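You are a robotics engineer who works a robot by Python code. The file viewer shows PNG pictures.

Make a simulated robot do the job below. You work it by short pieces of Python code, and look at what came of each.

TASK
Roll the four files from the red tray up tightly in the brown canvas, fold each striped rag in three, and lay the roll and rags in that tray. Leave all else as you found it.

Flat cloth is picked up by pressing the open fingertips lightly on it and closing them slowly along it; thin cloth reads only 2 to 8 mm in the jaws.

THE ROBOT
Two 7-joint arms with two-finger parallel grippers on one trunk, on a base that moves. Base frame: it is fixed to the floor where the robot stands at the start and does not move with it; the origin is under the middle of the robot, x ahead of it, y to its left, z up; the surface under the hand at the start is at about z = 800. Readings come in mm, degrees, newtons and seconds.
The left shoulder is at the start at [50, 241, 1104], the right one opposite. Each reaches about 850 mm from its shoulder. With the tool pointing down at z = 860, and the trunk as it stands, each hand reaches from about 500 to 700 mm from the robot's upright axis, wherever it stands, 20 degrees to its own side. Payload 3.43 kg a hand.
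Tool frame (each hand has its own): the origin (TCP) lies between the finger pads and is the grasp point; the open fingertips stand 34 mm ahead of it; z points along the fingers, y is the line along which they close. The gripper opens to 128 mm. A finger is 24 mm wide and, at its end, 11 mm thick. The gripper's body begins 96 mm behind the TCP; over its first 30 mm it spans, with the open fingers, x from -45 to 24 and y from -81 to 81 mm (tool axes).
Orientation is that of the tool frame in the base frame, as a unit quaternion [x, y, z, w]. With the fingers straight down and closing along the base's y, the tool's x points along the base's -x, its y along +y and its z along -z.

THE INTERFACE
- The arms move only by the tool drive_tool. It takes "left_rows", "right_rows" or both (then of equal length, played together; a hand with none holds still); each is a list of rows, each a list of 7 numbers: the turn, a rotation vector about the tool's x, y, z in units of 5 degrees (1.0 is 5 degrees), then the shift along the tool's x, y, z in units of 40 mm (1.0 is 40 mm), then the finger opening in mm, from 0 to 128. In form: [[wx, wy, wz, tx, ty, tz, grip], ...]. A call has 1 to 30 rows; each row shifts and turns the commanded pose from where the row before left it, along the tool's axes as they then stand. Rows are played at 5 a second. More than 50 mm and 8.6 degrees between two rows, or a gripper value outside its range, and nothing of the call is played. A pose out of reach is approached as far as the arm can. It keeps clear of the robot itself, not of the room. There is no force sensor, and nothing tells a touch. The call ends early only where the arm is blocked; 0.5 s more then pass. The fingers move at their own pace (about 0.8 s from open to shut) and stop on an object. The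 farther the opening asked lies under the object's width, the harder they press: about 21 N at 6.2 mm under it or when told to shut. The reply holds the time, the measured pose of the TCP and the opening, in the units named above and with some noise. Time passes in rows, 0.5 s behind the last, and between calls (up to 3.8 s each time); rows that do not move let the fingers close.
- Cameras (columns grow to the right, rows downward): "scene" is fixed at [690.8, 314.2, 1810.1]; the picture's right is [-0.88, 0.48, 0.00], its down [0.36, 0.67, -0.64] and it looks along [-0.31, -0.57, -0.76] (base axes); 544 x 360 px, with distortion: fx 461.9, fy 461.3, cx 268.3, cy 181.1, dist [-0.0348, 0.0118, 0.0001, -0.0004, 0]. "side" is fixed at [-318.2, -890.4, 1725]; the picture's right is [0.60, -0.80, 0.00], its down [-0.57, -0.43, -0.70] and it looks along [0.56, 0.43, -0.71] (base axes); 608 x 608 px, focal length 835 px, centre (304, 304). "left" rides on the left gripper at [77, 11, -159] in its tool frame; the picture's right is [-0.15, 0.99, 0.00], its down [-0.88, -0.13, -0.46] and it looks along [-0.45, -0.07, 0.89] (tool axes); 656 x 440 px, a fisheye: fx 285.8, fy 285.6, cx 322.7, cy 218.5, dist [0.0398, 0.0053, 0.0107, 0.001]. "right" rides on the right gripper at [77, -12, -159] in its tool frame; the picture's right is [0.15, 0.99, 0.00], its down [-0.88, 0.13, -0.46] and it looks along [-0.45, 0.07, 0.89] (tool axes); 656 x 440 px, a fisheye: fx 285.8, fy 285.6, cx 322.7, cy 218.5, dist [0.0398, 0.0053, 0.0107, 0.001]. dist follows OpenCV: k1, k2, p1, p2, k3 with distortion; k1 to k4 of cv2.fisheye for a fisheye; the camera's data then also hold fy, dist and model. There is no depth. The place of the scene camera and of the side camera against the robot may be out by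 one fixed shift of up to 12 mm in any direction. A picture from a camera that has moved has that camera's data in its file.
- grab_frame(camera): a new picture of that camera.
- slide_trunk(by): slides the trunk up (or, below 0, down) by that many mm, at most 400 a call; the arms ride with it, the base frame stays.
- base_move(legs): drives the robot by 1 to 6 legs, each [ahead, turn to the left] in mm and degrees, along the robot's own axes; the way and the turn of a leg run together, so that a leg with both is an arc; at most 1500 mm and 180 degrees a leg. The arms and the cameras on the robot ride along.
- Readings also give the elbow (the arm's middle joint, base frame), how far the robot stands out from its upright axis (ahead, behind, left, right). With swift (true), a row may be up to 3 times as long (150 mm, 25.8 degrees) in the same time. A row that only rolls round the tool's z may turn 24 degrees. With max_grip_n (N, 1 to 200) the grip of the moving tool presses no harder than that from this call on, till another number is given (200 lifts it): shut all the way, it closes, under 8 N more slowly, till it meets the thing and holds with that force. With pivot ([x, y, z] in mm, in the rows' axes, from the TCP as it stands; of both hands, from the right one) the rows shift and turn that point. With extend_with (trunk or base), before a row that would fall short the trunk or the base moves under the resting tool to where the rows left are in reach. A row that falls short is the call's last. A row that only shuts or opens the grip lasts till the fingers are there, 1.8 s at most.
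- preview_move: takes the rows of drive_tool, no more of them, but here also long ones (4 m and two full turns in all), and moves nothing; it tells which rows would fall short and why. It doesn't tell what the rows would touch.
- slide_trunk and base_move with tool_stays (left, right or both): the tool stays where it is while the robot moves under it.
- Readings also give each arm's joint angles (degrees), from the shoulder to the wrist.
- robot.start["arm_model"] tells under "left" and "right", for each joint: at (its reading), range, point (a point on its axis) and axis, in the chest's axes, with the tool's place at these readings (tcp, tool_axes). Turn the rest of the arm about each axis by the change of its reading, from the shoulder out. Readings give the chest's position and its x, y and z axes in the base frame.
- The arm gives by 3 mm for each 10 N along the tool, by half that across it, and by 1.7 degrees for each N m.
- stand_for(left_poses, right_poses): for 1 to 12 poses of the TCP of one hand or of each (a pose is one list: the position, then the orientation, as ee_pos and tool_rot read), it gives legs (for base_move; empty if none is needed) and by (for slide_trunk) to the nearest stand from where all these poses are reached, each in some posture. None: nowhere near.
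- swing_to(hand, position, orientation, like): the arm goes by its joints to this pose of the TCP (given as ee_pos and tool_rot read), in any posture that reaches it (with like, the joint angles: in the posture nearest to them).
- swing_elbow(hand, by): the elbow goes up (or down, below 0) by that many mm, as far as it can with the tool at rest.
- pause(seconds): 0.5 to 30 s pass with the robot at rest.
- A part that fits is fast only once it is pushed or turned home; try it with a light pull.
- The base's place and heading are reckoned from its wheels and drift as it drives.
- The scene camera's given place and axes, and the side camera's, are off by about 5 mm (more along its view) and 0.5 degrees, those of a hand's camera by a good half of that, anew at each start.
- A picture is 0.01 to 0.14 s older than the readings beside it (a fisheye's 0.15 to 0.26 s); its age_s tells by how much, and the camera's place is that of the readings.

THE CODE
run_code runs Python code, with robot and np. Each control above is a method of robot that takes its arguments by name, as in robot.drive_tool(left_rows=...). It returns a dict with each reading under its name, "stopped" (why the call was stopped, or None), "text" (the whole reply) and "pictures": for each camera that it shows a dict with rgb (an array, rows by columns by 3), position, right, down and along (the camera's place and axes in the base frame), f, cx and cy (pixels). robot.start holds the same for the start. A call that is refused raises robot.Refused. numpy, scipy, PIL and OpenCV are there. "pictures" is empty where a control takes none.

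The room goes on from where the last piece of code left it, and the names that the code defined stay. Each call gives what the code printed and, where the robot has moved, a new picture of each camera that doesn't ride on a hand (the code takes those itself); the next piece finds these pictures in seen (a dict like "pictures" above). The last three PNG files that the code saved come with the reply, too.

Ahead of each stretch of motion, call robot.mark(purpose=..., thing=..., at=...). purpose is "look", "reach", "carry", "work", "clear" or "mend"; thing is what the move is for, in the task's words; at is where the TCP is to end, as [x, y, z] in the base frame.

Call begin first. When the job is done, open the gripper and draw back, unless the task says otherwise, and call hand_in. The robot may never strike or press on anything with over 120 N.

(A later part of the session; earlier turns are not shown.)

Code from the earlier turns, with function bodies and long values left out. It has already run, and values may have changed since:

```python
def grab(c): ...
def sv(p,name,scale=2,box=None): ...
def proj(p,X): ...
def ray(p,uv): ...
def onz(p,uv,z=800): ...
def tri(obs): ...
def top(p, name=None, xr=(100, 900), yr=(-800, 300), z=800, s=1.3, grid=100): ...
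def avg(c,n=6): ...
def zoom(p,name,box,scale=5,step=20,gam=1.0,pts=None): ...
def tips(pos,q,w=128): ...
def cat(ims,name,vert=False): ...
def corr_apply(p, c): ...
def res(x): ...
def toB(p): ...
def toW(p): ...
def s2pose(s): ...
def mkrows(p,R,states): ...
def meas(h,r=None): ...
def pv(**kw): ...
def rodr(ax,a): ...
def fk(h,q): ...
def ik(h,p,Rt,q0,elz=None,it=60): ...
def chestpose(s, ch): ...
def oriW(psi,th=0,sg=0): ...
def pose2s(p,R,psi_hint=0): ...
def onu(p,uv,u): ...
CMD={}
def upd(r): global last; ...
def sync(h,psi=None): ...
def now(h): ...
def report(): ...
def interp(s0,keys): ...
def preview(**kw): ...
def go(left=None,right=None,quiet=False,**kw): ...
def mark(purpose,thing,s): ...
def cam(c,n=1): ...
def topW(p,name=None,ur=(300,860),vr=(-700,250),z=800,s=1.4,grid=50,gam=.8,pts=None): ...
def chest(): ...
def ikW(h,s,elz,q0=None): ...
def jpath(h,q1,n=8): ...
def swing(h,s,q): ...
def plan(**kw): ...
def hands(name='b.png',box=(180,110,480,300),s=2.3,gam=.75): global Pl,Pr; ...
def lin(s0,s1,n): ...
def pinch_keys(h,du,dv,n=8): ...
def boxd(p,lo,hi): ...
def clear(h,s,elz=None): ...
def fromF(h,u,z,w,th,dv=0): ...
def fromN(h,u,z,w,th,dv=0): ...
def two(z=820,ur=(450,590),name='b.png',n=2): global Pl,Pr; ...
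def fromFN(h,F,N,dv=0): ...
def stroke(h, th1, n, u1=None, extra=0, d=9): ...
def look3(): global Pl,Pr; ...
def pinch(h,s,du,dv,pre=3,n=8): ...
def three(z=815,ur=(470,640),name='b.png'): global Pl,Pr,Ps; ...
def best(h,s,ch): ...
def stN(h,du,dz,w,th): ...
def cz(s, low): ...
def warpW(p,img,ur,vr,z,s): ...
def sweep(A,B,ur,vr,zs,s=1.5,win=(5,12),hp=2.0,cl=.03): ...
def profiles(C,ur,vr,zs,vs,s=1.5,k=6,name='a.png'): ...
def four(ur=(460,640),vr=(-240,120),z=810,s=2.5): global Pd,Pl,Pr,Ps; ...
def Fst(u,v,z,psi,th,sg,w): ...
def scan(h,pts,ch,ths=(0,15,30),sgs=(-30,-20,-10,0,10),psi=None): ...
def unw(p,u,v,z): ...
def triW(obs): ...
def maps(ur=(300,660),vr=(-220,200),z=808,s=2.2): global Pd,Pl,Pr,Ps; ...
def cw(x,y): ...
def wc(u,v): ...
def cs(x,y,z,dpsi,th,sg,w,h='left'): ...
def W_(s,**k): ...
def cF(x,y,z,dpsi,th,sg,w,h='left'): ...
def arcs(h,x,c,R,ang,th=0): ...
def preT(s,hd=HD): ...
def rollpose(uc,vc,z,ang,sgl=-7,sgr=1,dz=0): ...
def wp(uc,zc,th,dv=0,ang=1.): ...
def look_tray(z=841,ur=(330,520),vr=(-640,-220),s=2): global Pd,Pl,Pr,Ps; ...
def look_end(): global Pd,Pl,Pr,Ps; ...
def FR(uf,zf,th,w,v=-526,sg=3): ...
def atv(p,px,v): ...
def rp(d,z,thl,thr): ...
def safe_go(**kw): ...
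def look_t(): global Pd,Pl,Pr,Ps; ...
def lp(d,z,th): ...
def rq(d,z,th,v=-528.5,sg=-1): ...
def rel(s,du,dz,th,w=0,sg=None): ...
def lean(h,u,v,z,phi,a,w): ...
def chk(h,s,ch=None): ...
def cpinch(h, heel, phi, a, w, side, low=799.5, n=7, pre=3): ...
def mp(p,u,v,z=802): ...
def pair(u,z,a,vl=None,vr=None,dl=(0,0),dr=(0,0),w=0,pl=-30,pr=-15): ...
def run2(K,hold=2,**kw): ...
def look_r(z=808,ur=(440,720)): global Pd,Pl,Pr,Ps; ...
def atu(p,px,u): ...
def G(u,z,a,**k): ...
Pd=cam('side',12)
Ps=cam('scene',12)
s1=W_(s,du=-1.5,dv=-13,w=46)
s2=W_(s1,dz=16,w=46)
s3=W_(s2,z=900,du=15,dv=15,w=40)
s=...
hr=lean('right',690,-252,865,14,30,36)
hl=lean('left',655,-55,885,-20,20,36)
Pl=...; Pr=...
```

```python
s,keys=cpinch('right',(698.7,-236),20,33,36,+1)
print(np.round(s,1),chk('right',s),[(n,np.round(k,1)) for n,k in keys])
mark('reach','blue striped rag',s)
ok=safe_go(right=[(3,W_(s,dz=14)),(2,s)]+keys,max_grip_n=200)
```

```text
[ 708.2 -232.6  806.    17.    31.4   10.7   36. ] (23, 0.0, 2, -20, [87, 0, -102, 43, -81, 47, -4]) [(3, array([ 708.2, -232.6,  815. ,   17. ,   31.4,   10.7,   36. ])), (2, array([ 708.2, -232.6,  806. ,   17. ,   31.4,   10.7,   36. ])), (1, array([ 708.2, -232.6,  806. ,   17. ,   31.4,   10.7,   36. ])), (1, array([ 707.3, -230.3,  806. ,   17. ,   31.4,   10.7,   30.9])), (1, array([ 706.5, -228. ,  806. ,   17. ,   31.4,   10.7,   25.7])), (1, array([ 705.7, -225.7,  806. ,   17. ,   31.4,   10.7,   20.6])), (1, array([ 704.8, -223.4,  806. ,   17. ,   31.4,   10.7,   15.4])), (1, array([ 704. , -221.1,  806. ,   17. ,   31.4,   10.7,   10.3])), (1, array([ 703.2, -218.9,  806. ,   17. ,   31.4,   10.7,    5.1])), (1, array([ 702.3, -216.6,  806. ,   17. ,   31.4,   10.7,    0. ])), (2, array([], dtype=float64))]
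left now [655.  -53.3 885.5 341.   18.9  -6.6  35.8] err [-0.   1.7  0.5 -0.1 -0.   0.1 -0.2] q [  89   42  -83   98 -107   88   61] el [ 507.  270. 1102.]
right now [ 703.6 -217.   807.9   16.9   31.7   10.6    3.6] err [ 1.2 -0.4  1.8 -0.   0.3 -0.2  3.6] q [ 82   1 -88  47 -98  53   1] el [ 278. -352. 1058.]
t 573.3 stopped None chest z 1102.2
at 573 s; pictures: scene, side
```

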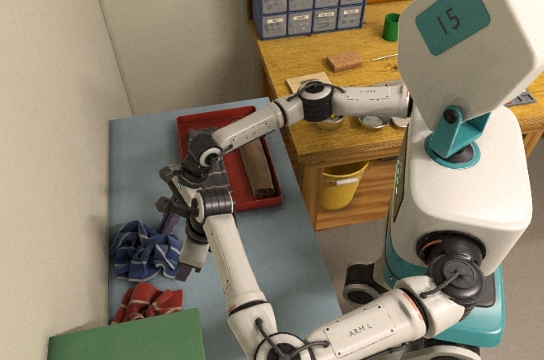

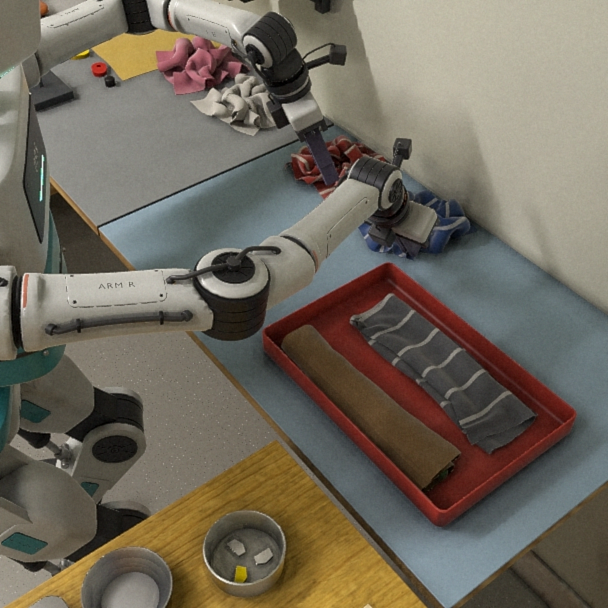

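```python
s0=list(CMD['right'])
s1=W_(s0,dz=14,dv=-8); s2=lean('right',692,-312,832,8,30,0)
print(chk('right',s2))
mark('work','spread the blue striped rag',s2)
if safe_go(right=[(2,s1),(5,s2),(3,[])]):
    Pr=cam('right',6);Pl=cam('left',6)
    cat([topW(p,None,ur=(620,840),vr=(-340,-40),z=803,s=3,grid=20,gam=.6) for p in (Pl,Pr)],'a.png')
    cat([zoom(Pl,None,(150,20,560,330),2.2,0,.6),zoom(Pr,None,(100,20,510,330),2.2,0,.6)],'b.png')
```

```text
(31, 0.0, 2, -20, [86, 8, -91, 48, -96, 57, 8])
left now [655.2 -53.4 885.3 341.   18.9  -6.6  35.8] err [ 0.2  1.6  0.3 -0.1 -0.   0.1 -0.2] q [  89   42  -83   98 -107   88   61] el [ 507.  270. 1102.]
right now [ 692.2 -311.6  831.9    7.    29.9    3.8    2.4] err [ 0.2  0.4 -0.1  0.1  0.1 -0.2  2.4] q [ 85   8 -88  48 -98  58   8] el [ 263. -387. 1078.]
t 575.4 stopped None chest z 1102.2
at 575 s; pictures: scene, side, a.png, b.png
```

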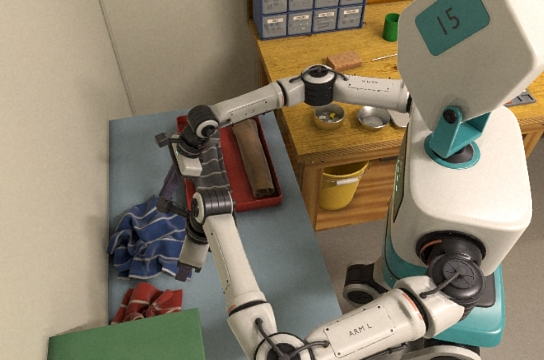

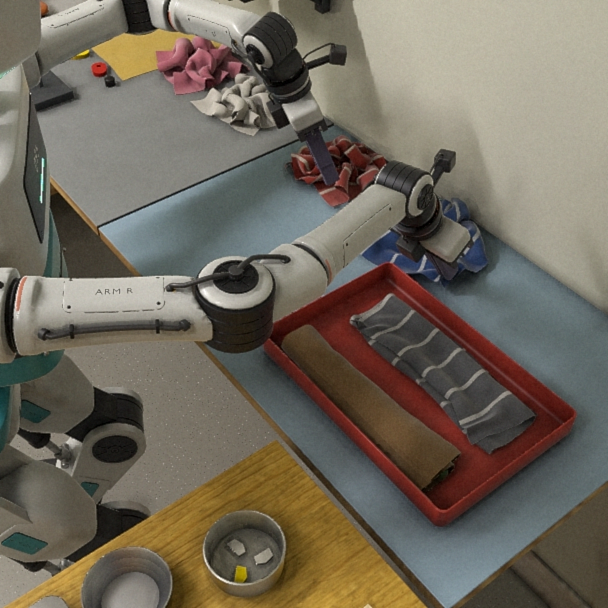

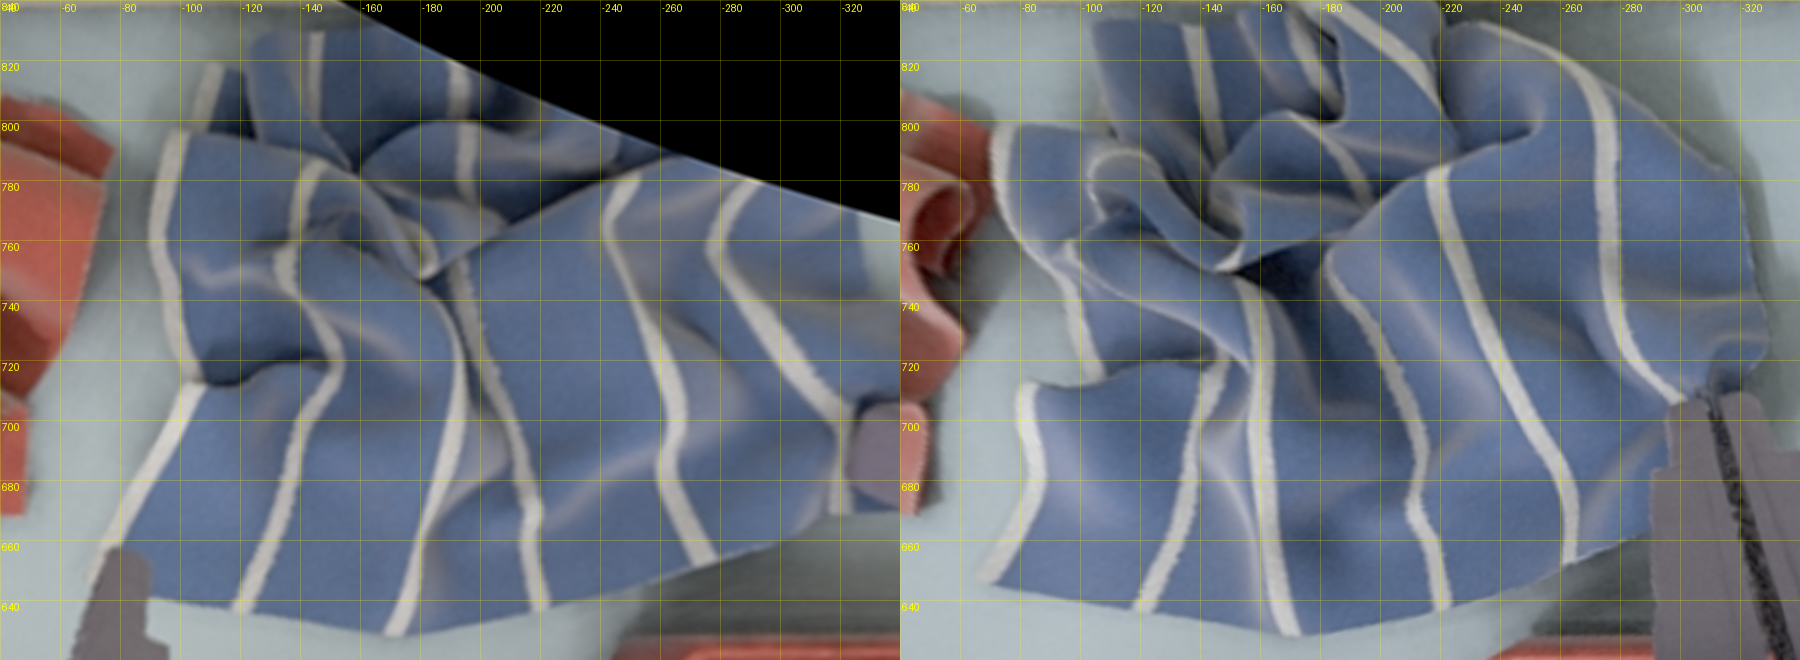

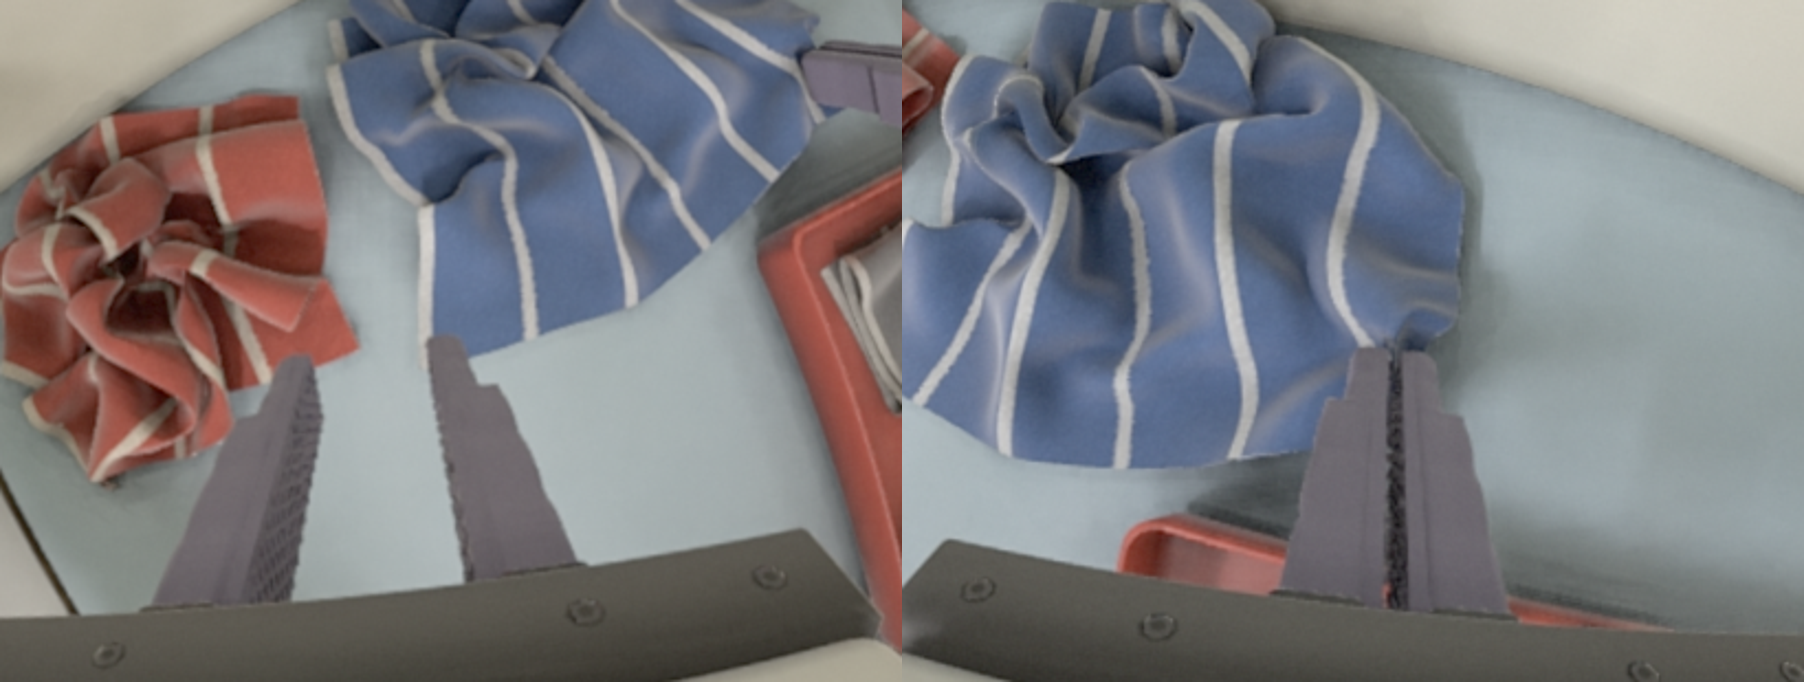

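```python
s,keys=cpinch('left',(649.7,-92.5),-17,22,36,-1)
print(np.round(s,1),chk('left',s),clear('left',s))
mark('reach','blue striped rag',s)
ok=safe_go(left=[(3,W_(s,dz=16))]+keys[1:],max_grip_n=200)
if ok:
    Pr=cam('right',6);Pl=cam('left',6)
    cat([zoom(Pl,None,(150,20,560,330),2.2,0,.6),zoom(Pr,None,(20,20,430,330),2.2,0,.6)],'b.png')
```

```text
[660.3 -95.8 804.  344.2  21.1  -6.3  36. ] (41, 0.0, 3, 20, [95, 33, -106, 92, -108, 69, 74]) {'shelf': 44, 'wall': 145, 'lowz': 908, 'err': 0.0, 'margin': (41, 6), 'q': [91, 34, -99, 92, -111, 73, 72]}
left now [ 655.2 -110.1  805.8  344.4   21.5   -6.2    2.8] err [-0.1  1.9  1.8  0.2  0.4  0.1  2.8] q [  83   32  -88   91 -117   80   71] el [ 512.  216. 1068.]
right now [ 692.8 -311.2  832.3    7.    29.9    3.9    2.4] err [ 0.8  0.8  0.3  0.1  0.1 -0.1  2.4] q [ 86   8 -88  48 -98  58   8] el [ 263. -385. 1078.]
t 578.5 stopped None chest z 1101.5
at 579 s; pictures: scene, side, b.png
```

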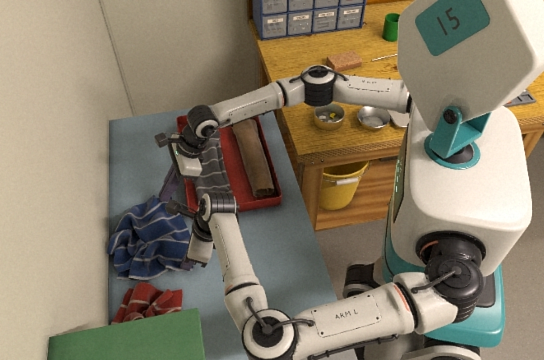

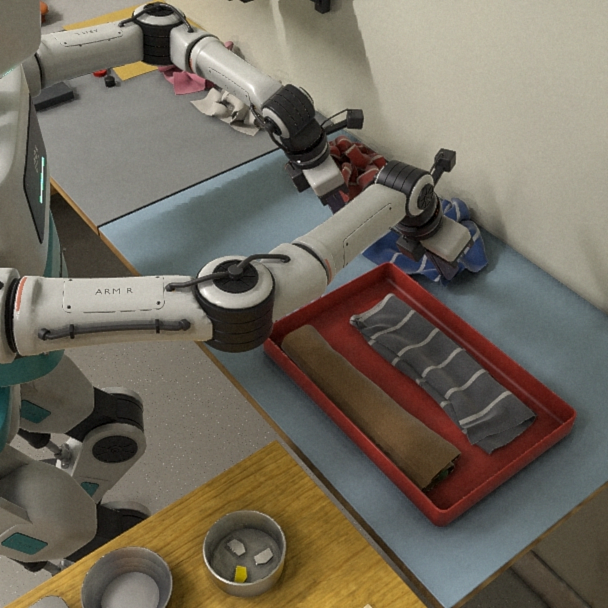

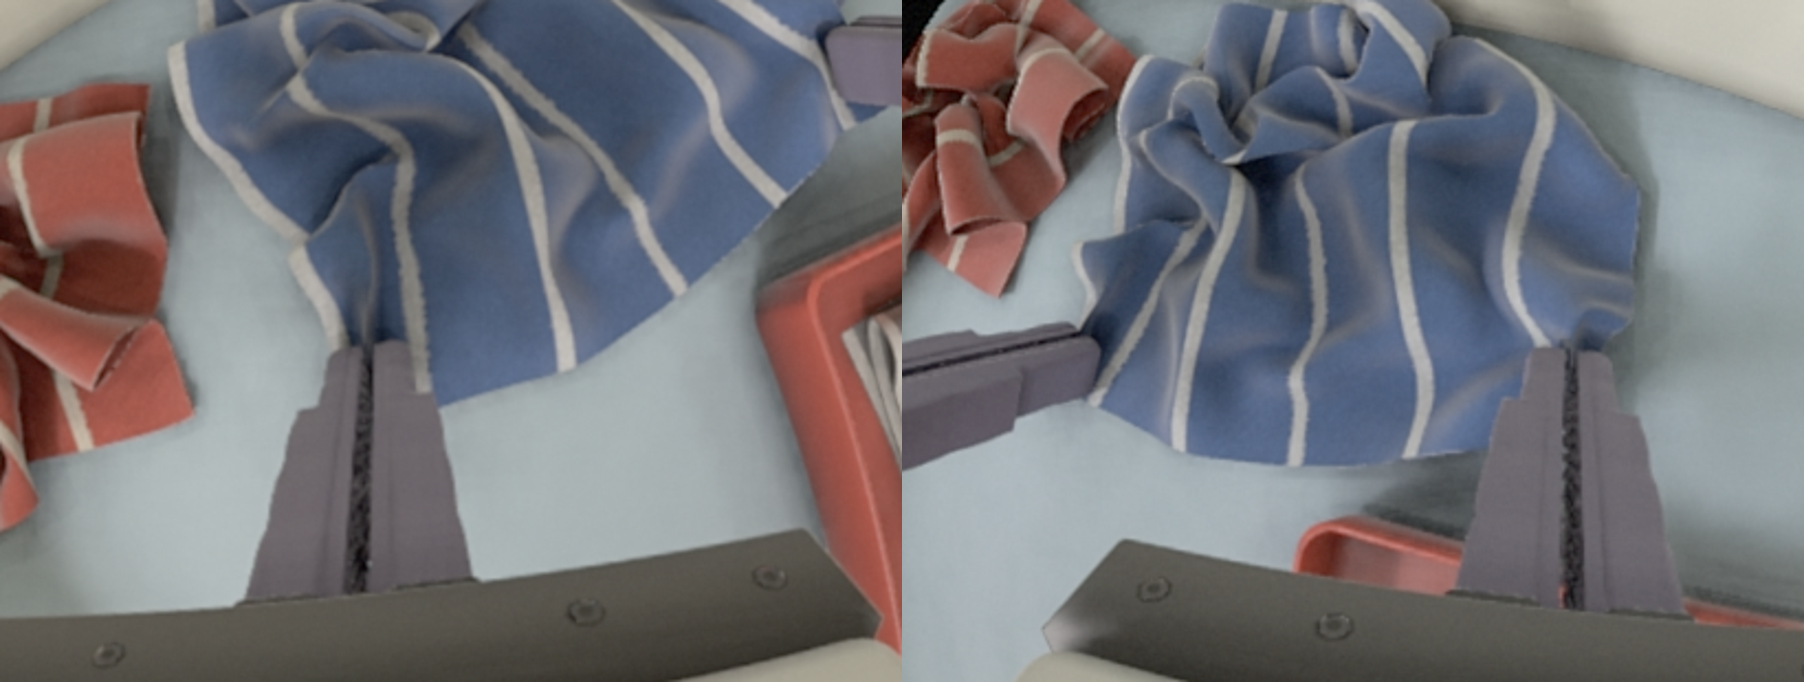

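```python
K=[(3,pair(668,850,27,-130,-340,dr=(8,6),pl=-19,pr=4)),(5,pair(672,985,36,-195,-408,pl=-24,pr=-4)),(6,pair(648,1075,40,-326,-540,pr=-12))]
for n,k in K: print([round(x) for x in k[0][:3]],chk('left',k[0]),chk('right',k[1]),clear('left',k[0])['shelf'])
mark('carry','blue striped rag',K[-1][1][1])
if run2(K,hold=4): look_r(805,(520,780))
```

```text
[668, -130, 850] (41, 0.0, 6, 20, [95, 30, -99, 91, -112, 74, 73]) (33, 0.0, 2, -20, [86, 10, -82, 49, -102, 66, 10]) 55
[672, -195, 985] (33, 0.0, 6, 60, [102, 22, -88, 85, -112, 82, 66]) (43, 0.0, 2, 60, [102, 20, -93, 58, -92, 62, 18]) 72
[648, -326, 1075] (19, 0.0, 2, 60, [100, -4, -67, 55, -127, 88, 49]) (41, 0.0, 4, 60, [100, 23, -69, 43, -106, 74, 5]) 277
left now [ 648.1 -324.2 1075.3  336.5   36.2  -18.8    2.6] err [ 0.1  1.8  0.3  0.3  0.2 -0.1  2.6] q [ 106   -2  -79   55 -115   83   53] el [ 457.   46. 1189.]
right now [ 648.6 -539.2 1075.    -9.1   39.3   -7.9    2.4] err [ 0.6  0.8  0.   0.1 -0.1 -0.2  2.4] q [105  24 -81  42 -96  70   5] el [ 202. -450. 1179.]
t 582.2 stopped None chest z 1101.5
at 584 s; pictures: scene, side, a.png, b.png
```

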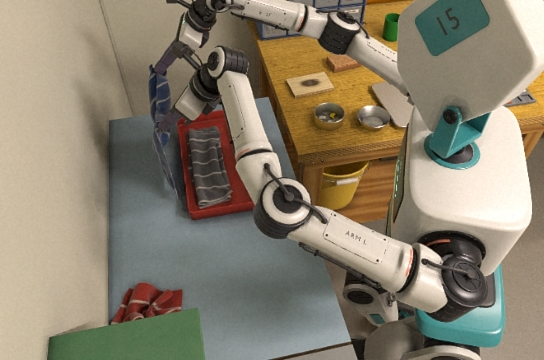

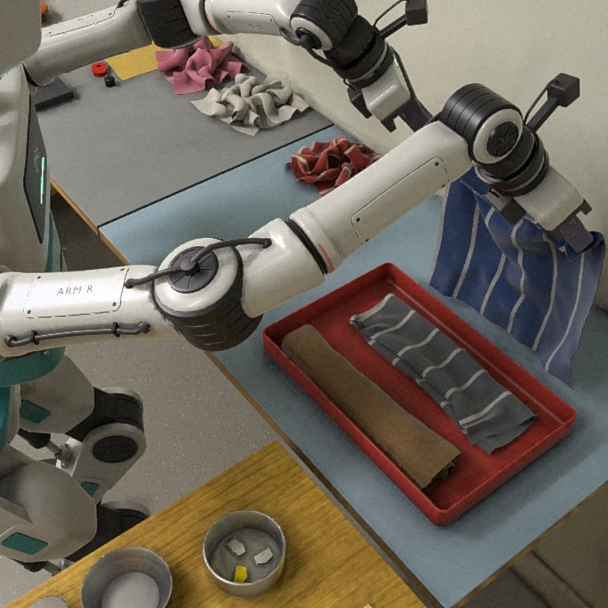

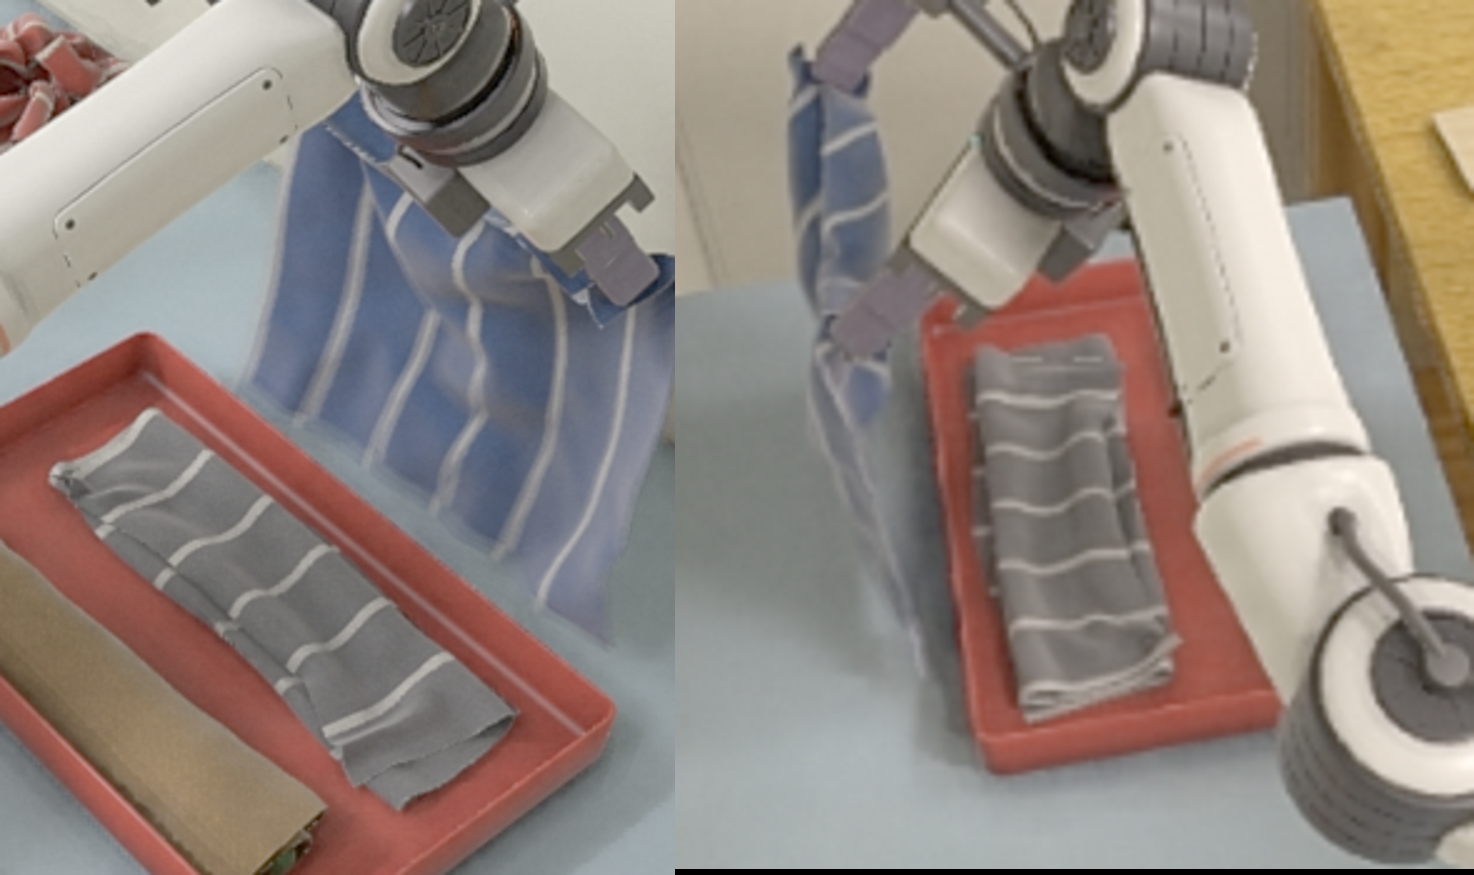

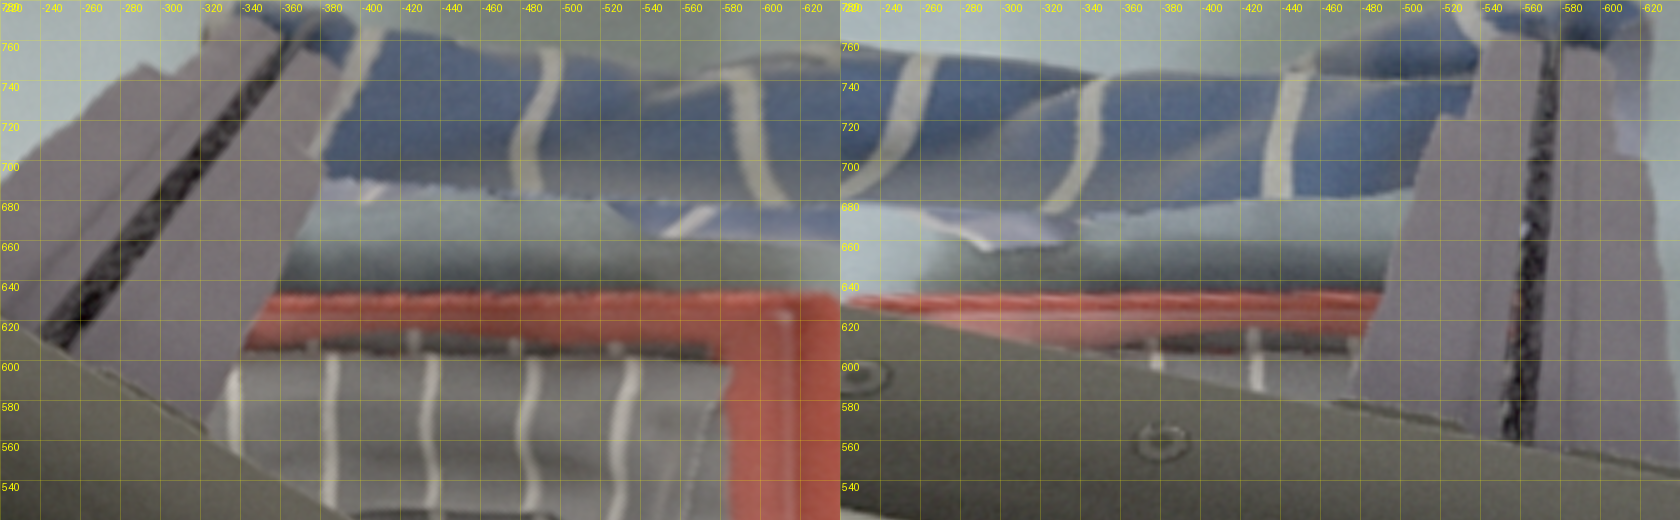

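```python
PR=-12
K=[(3,pair(590,1060,37,-326,-540,pr=PR)),(2,pair(545,1032,33,-326,-540,pr=PR)),(3,pair(500,987,28,-326,-540,pr=PR)),(3,pair(440,938,22,-326,-540,pr=PR)),(3,G(422,938,18,pr=PR))]
for n,k in K: print([round(x) for x in k[0][:3]],chk('left',k[0]),chk('right',k[1]))
mark('carry','blue striped rag',K[-1][1][1])
if run2(K,hold=3): look_r(818,(380,680))
```

```text
[590, -326, 1060] (19, 0.0, 2, 60, [100, -4, -70, 64, -123, 94, 58]) (39, 0.0, 6, 60, [102, 36, -78, 62, -98, 76, 13])
[545, -326, 1032] (18, 0.0, 2, 60, [100, -5, -74, 68, -117, 96, 65]) (39, 0.0, 6, 60, [104, 44, -84, 72, -94, 76, 16])
[500, -326, 987] (17, 0.0, 2, 60, [101, -6, -80, 72, -110, 93, 72]) (40, 0.0, 6, 60, [107, 50, -93, 81, -89, 75, 18])
[440, -326, 938] (13, 0.0, 2, 60, [101, -10, -87, 75, -101, 90, 80]) (42, 0.0, 6, 60, [111, 58, -104, 90, -86, 73, 19])
[411, -326, 934] (11, 0.0, 2, 60, [101, -12, -86, 73, -98, 92, 81]) (38, 0.0, 6, 60, [112, 60, -104, 92, -85, 77, 18])
left now [ 410.9 -324.4  934.6  331.5   15.8   -9.     2.6] err [ 0.3  1.6  0.3  0.3  0.1 -0.1  2.6] q [  96  -12  -80   74 -105   98   80] el [ 434.   -3. 1137.]
right now [ 411.  -539.9  934.9  -11.2   17.6   -3.8    2.4] err [ 0.4  0.1  0.6  0.2 -0.1 -0.1  2.4] q [ 99  60 -86  92 -91  84  18] el [  35. -537. 1130.]
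t 587.5 stopped None chest z 1102.5
at 588 s; pictures: scene, side, a.png, b.png
```

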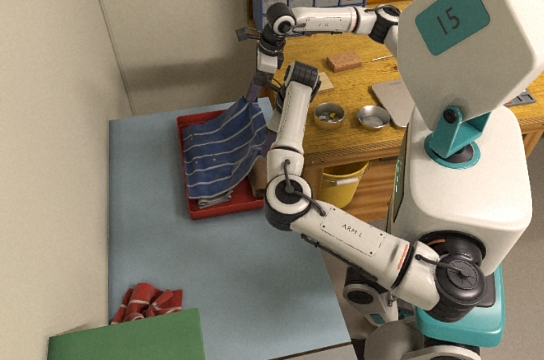

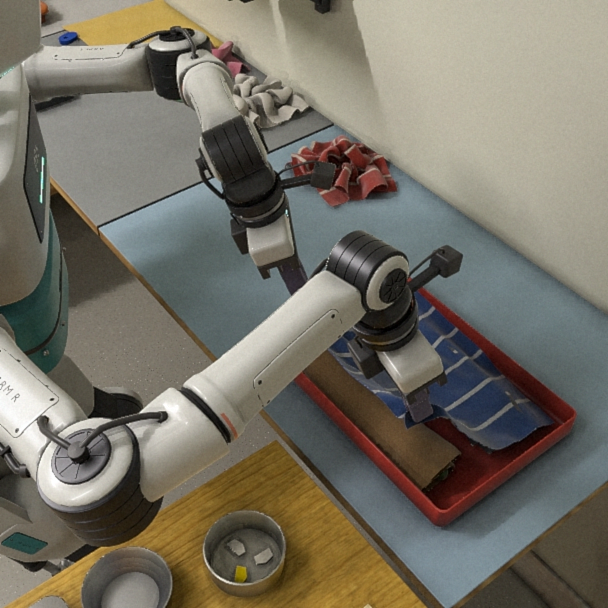

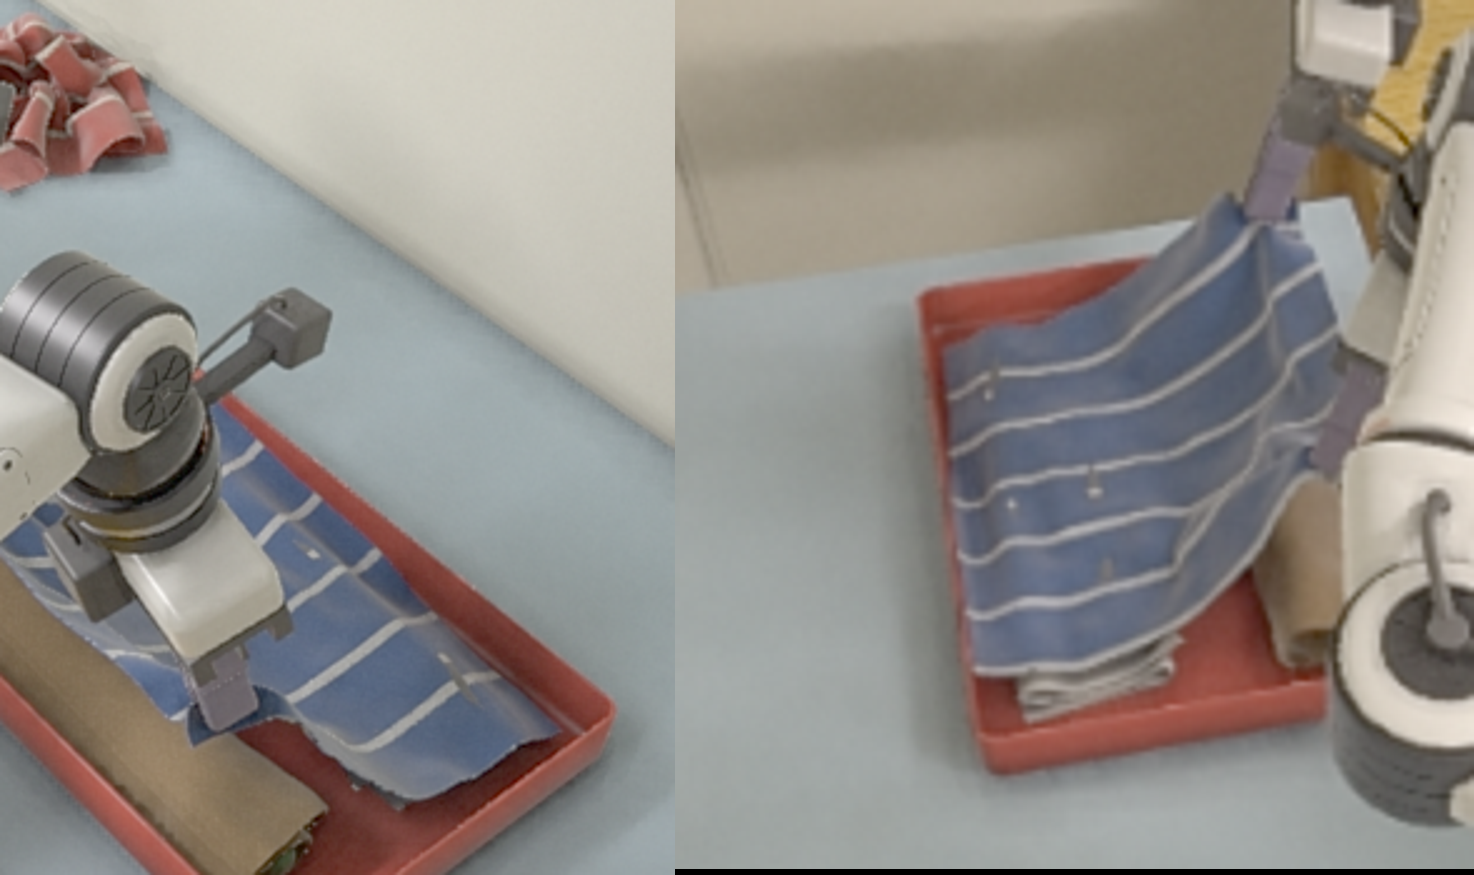

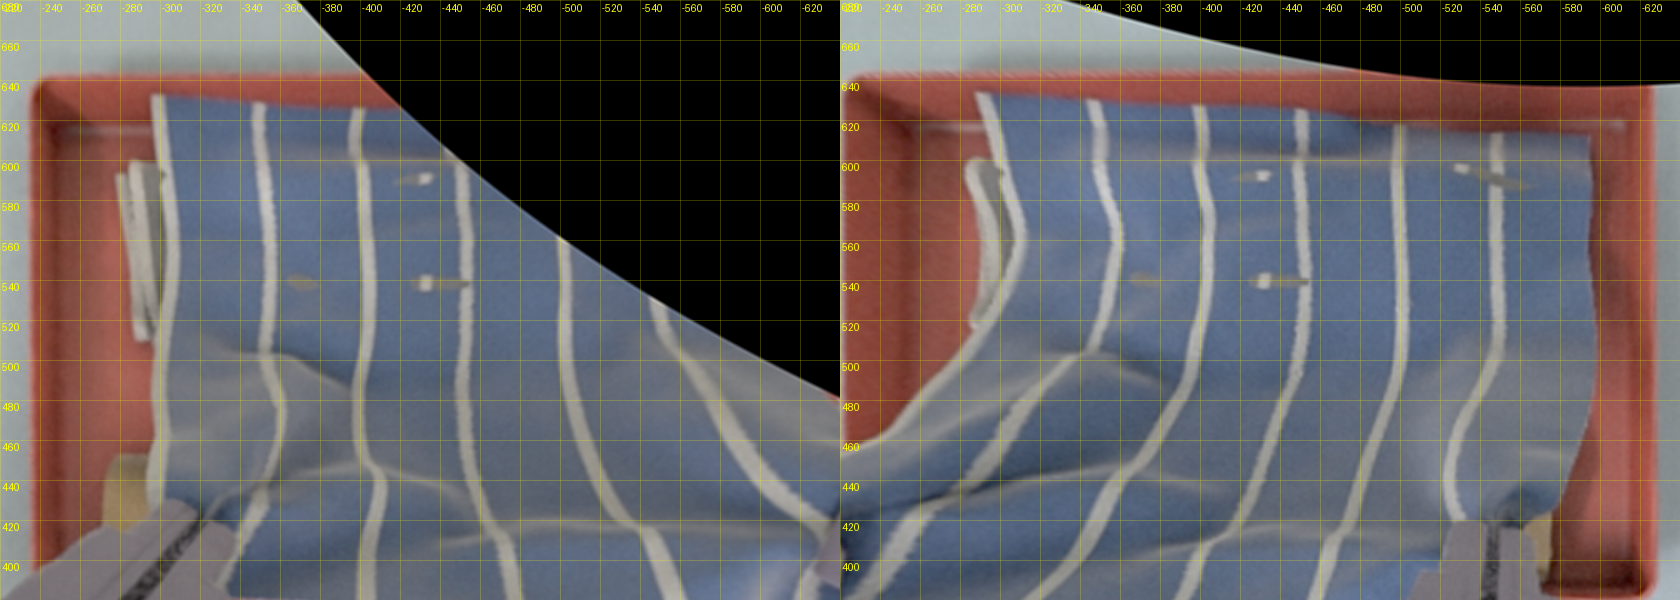

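```python
t=np.radians(18)
def G2(ul,zl,ur,zr,a,vl=-326,vr=-540,pl=-30,pr=-12,w=0):
    t=np.radians(a)
    return (lean('left',ul-12*np.cos(t),vl,zl-12*np.sin(t),pl,a,w),lean('right',ur-12*np.cos(t),vr,zr-12*np.sin(t),pr,a,w))
K=[(3,G2(413,962,421,955,19,-322,-536))]
for n,k in K: print([round(x) for x in k[0][:3]],chk('left',k[0]),chk('right',k[1]))
mark('work','fold the blue striped rag in three',K[-1][1][1])
if run2(K,hold=3): look_r(818,(380,680))
```

```text
[402, -322, 958] (11, 0.0, 2, 60, [101, -12, -81, 75, -100, 97, 82]) (36, 0.0, 6, 60, [112, 60, -101, 93, -85, 79, 19])
left now [ 402.3 -320.2  958.2  331.6   16.4   -9.     2.6] err [ 0.6  1.8  0.1  0.2 -0.2  0.3  2.6] q [ 100  -12  -80   75 -102   98   82] el [ 431.   -1. 1157.]
right now [ 410.6 -535.3  951.   -11.    18.4   -4.     2.4] err [ 0.9  0.7 -0.1  0.3 -0.2 -0.1  2.4] q [100  60 -85  93 -91  86  19] el [  34. -537. 1135.]
t 588.9 stopped None chest z 1103.1
at 589 s; pictures: scene, side, a.png, b.png
```

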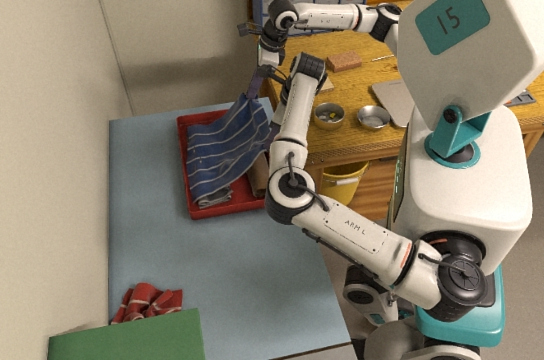

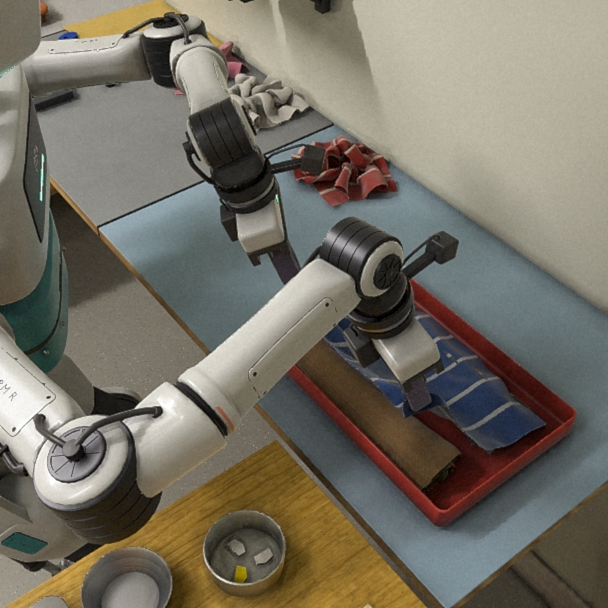

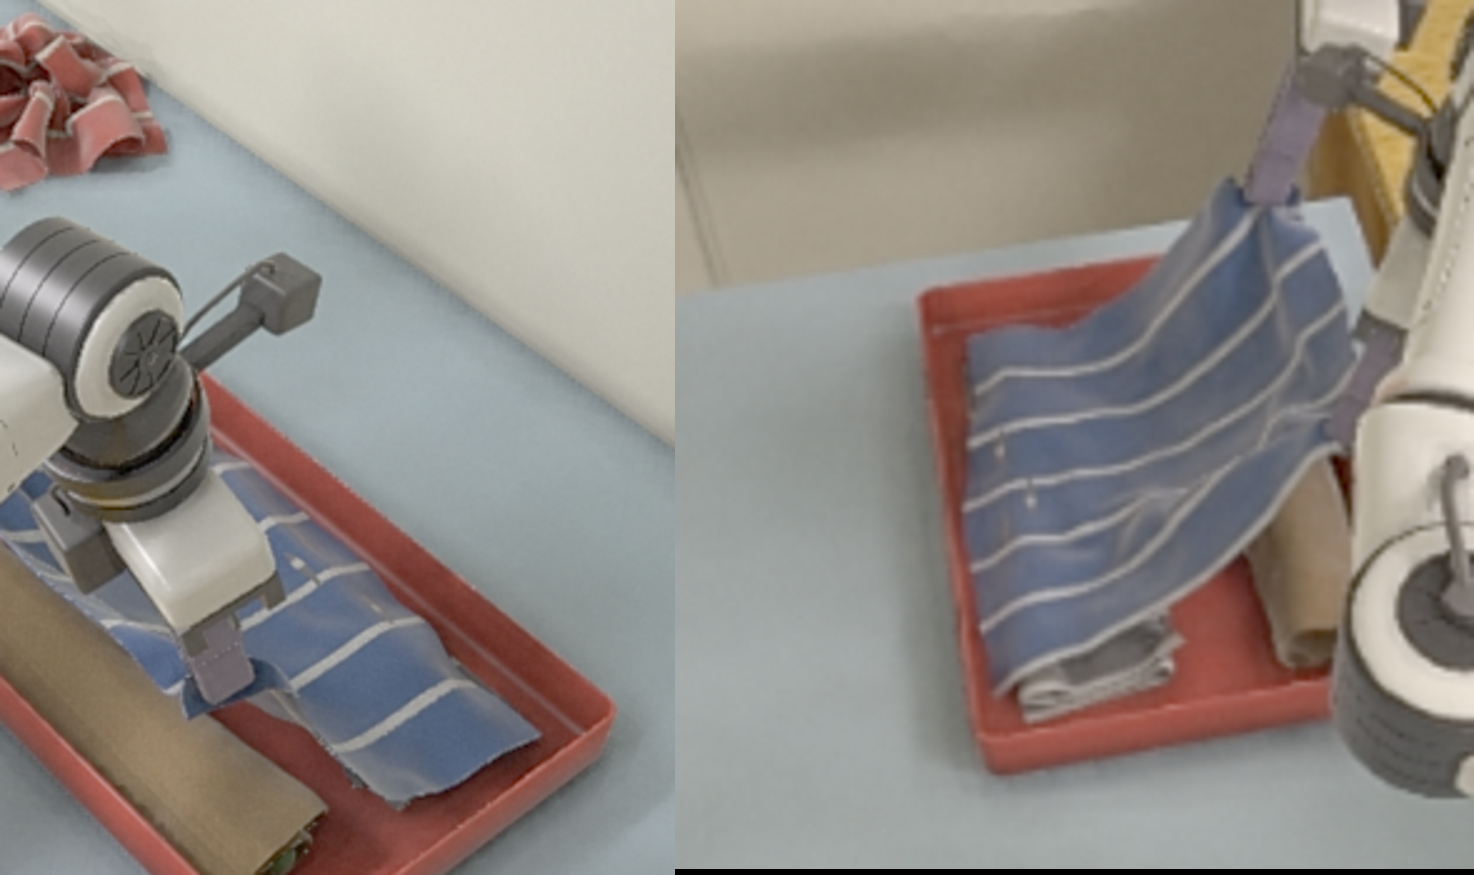

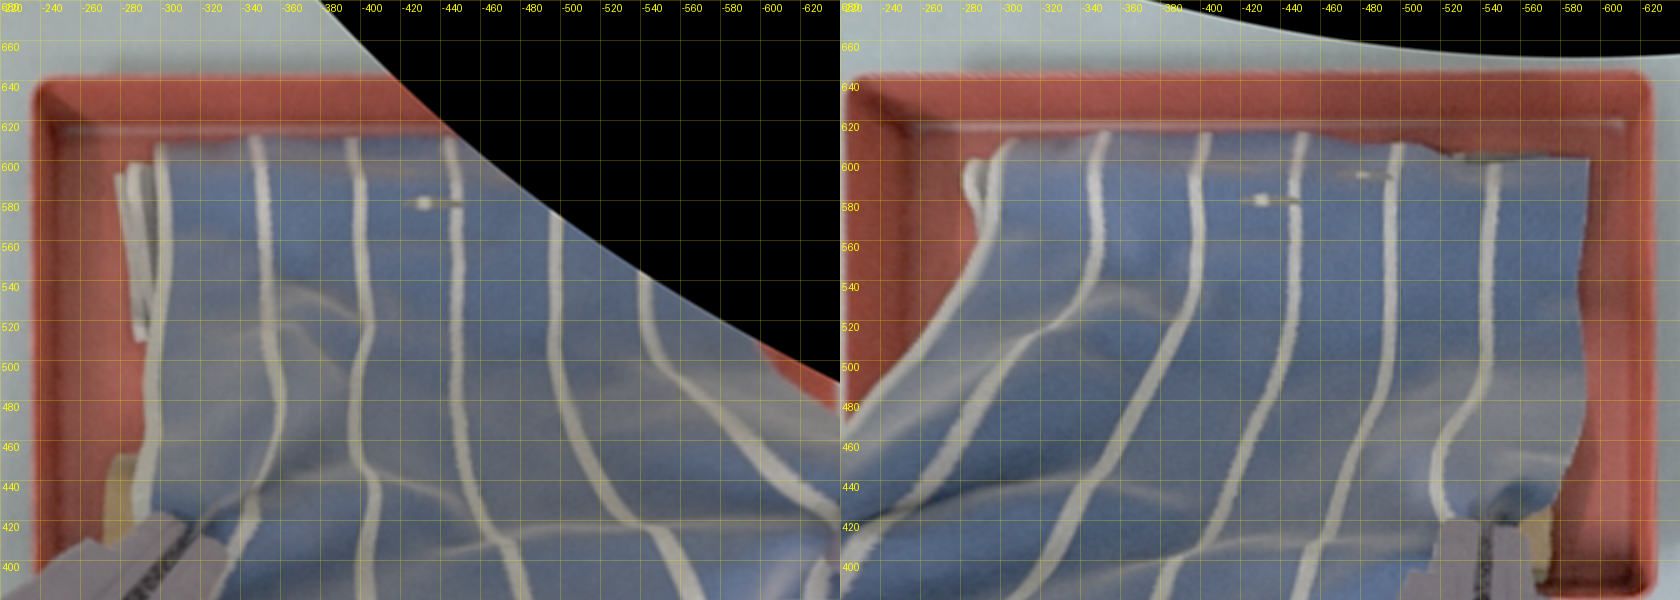

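```python
K=[(3,G2(475,984,471,987,22,-330,-544)),(3,G2(522,984,516,987,25,-336,-550)),(3,G2(567,950,561,952,27,-338,-552)),(4,G2(606,910,601,911,28,-338,-552))]
for n,k in K: print([round(x) for x in k[0][:3]],chk('left',k[0]),chk('right',k[1]))
mark('work','fold the blue striped rag in three',K[-1][1][1])
if run2(K): look_r(828,(440,700))
```

```text
[464, -330, 980] (13, 0.0, 2, 60, [101, -10, -79, 68, -105, 96, 72]) (33, 0.0, 6, 60, [107, 53, -92, 82, -87, 82, 16])
[511, -336, 979] (14, 0.0, 2, 60, [101, -9, -81, 64, -107, 92, 67]) (38, 0.0, 6, 60, [106, 47, -92, 74, -88, 77, 14])
[556, -338, 945] (16, 0.0, 2, 60, [101, -7, -91, 61, -103, 81, 65]) (46, 0.0, 3, 60, [105, 40, -101, 66, -85, 67, 12])
[595, -338, 904] (17, 0.0, 2, 20, [94, -6, -88, 56, -112, 79, 60]) (49, 0.0, 6, 20, [94, 34, -90, 56, -93, 66, 9])
left now [ 596.1 -336.5  904.1  333.    24.6  -13.8    2.6] err [ 0.7  1.5 -0.3  0.1 -0.1 -0.3  2.6] q [  93   -6  -87   57 -112   79   60] el [ 458.   26. 1121.]
right now [ 591.4 -551.1  905.7  -10.5   27.6   -5.6    2.4] err [ 1.   0.9  0.4  0.1  0.2 -0.   2.4] q [ 93  34 -86  56 -95  68   9] el [ 170. -487. 1116.]
t 592.0 stopped None chest z 1102.3
at 592 s; pictures: scene, side, a.png, b.png
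```

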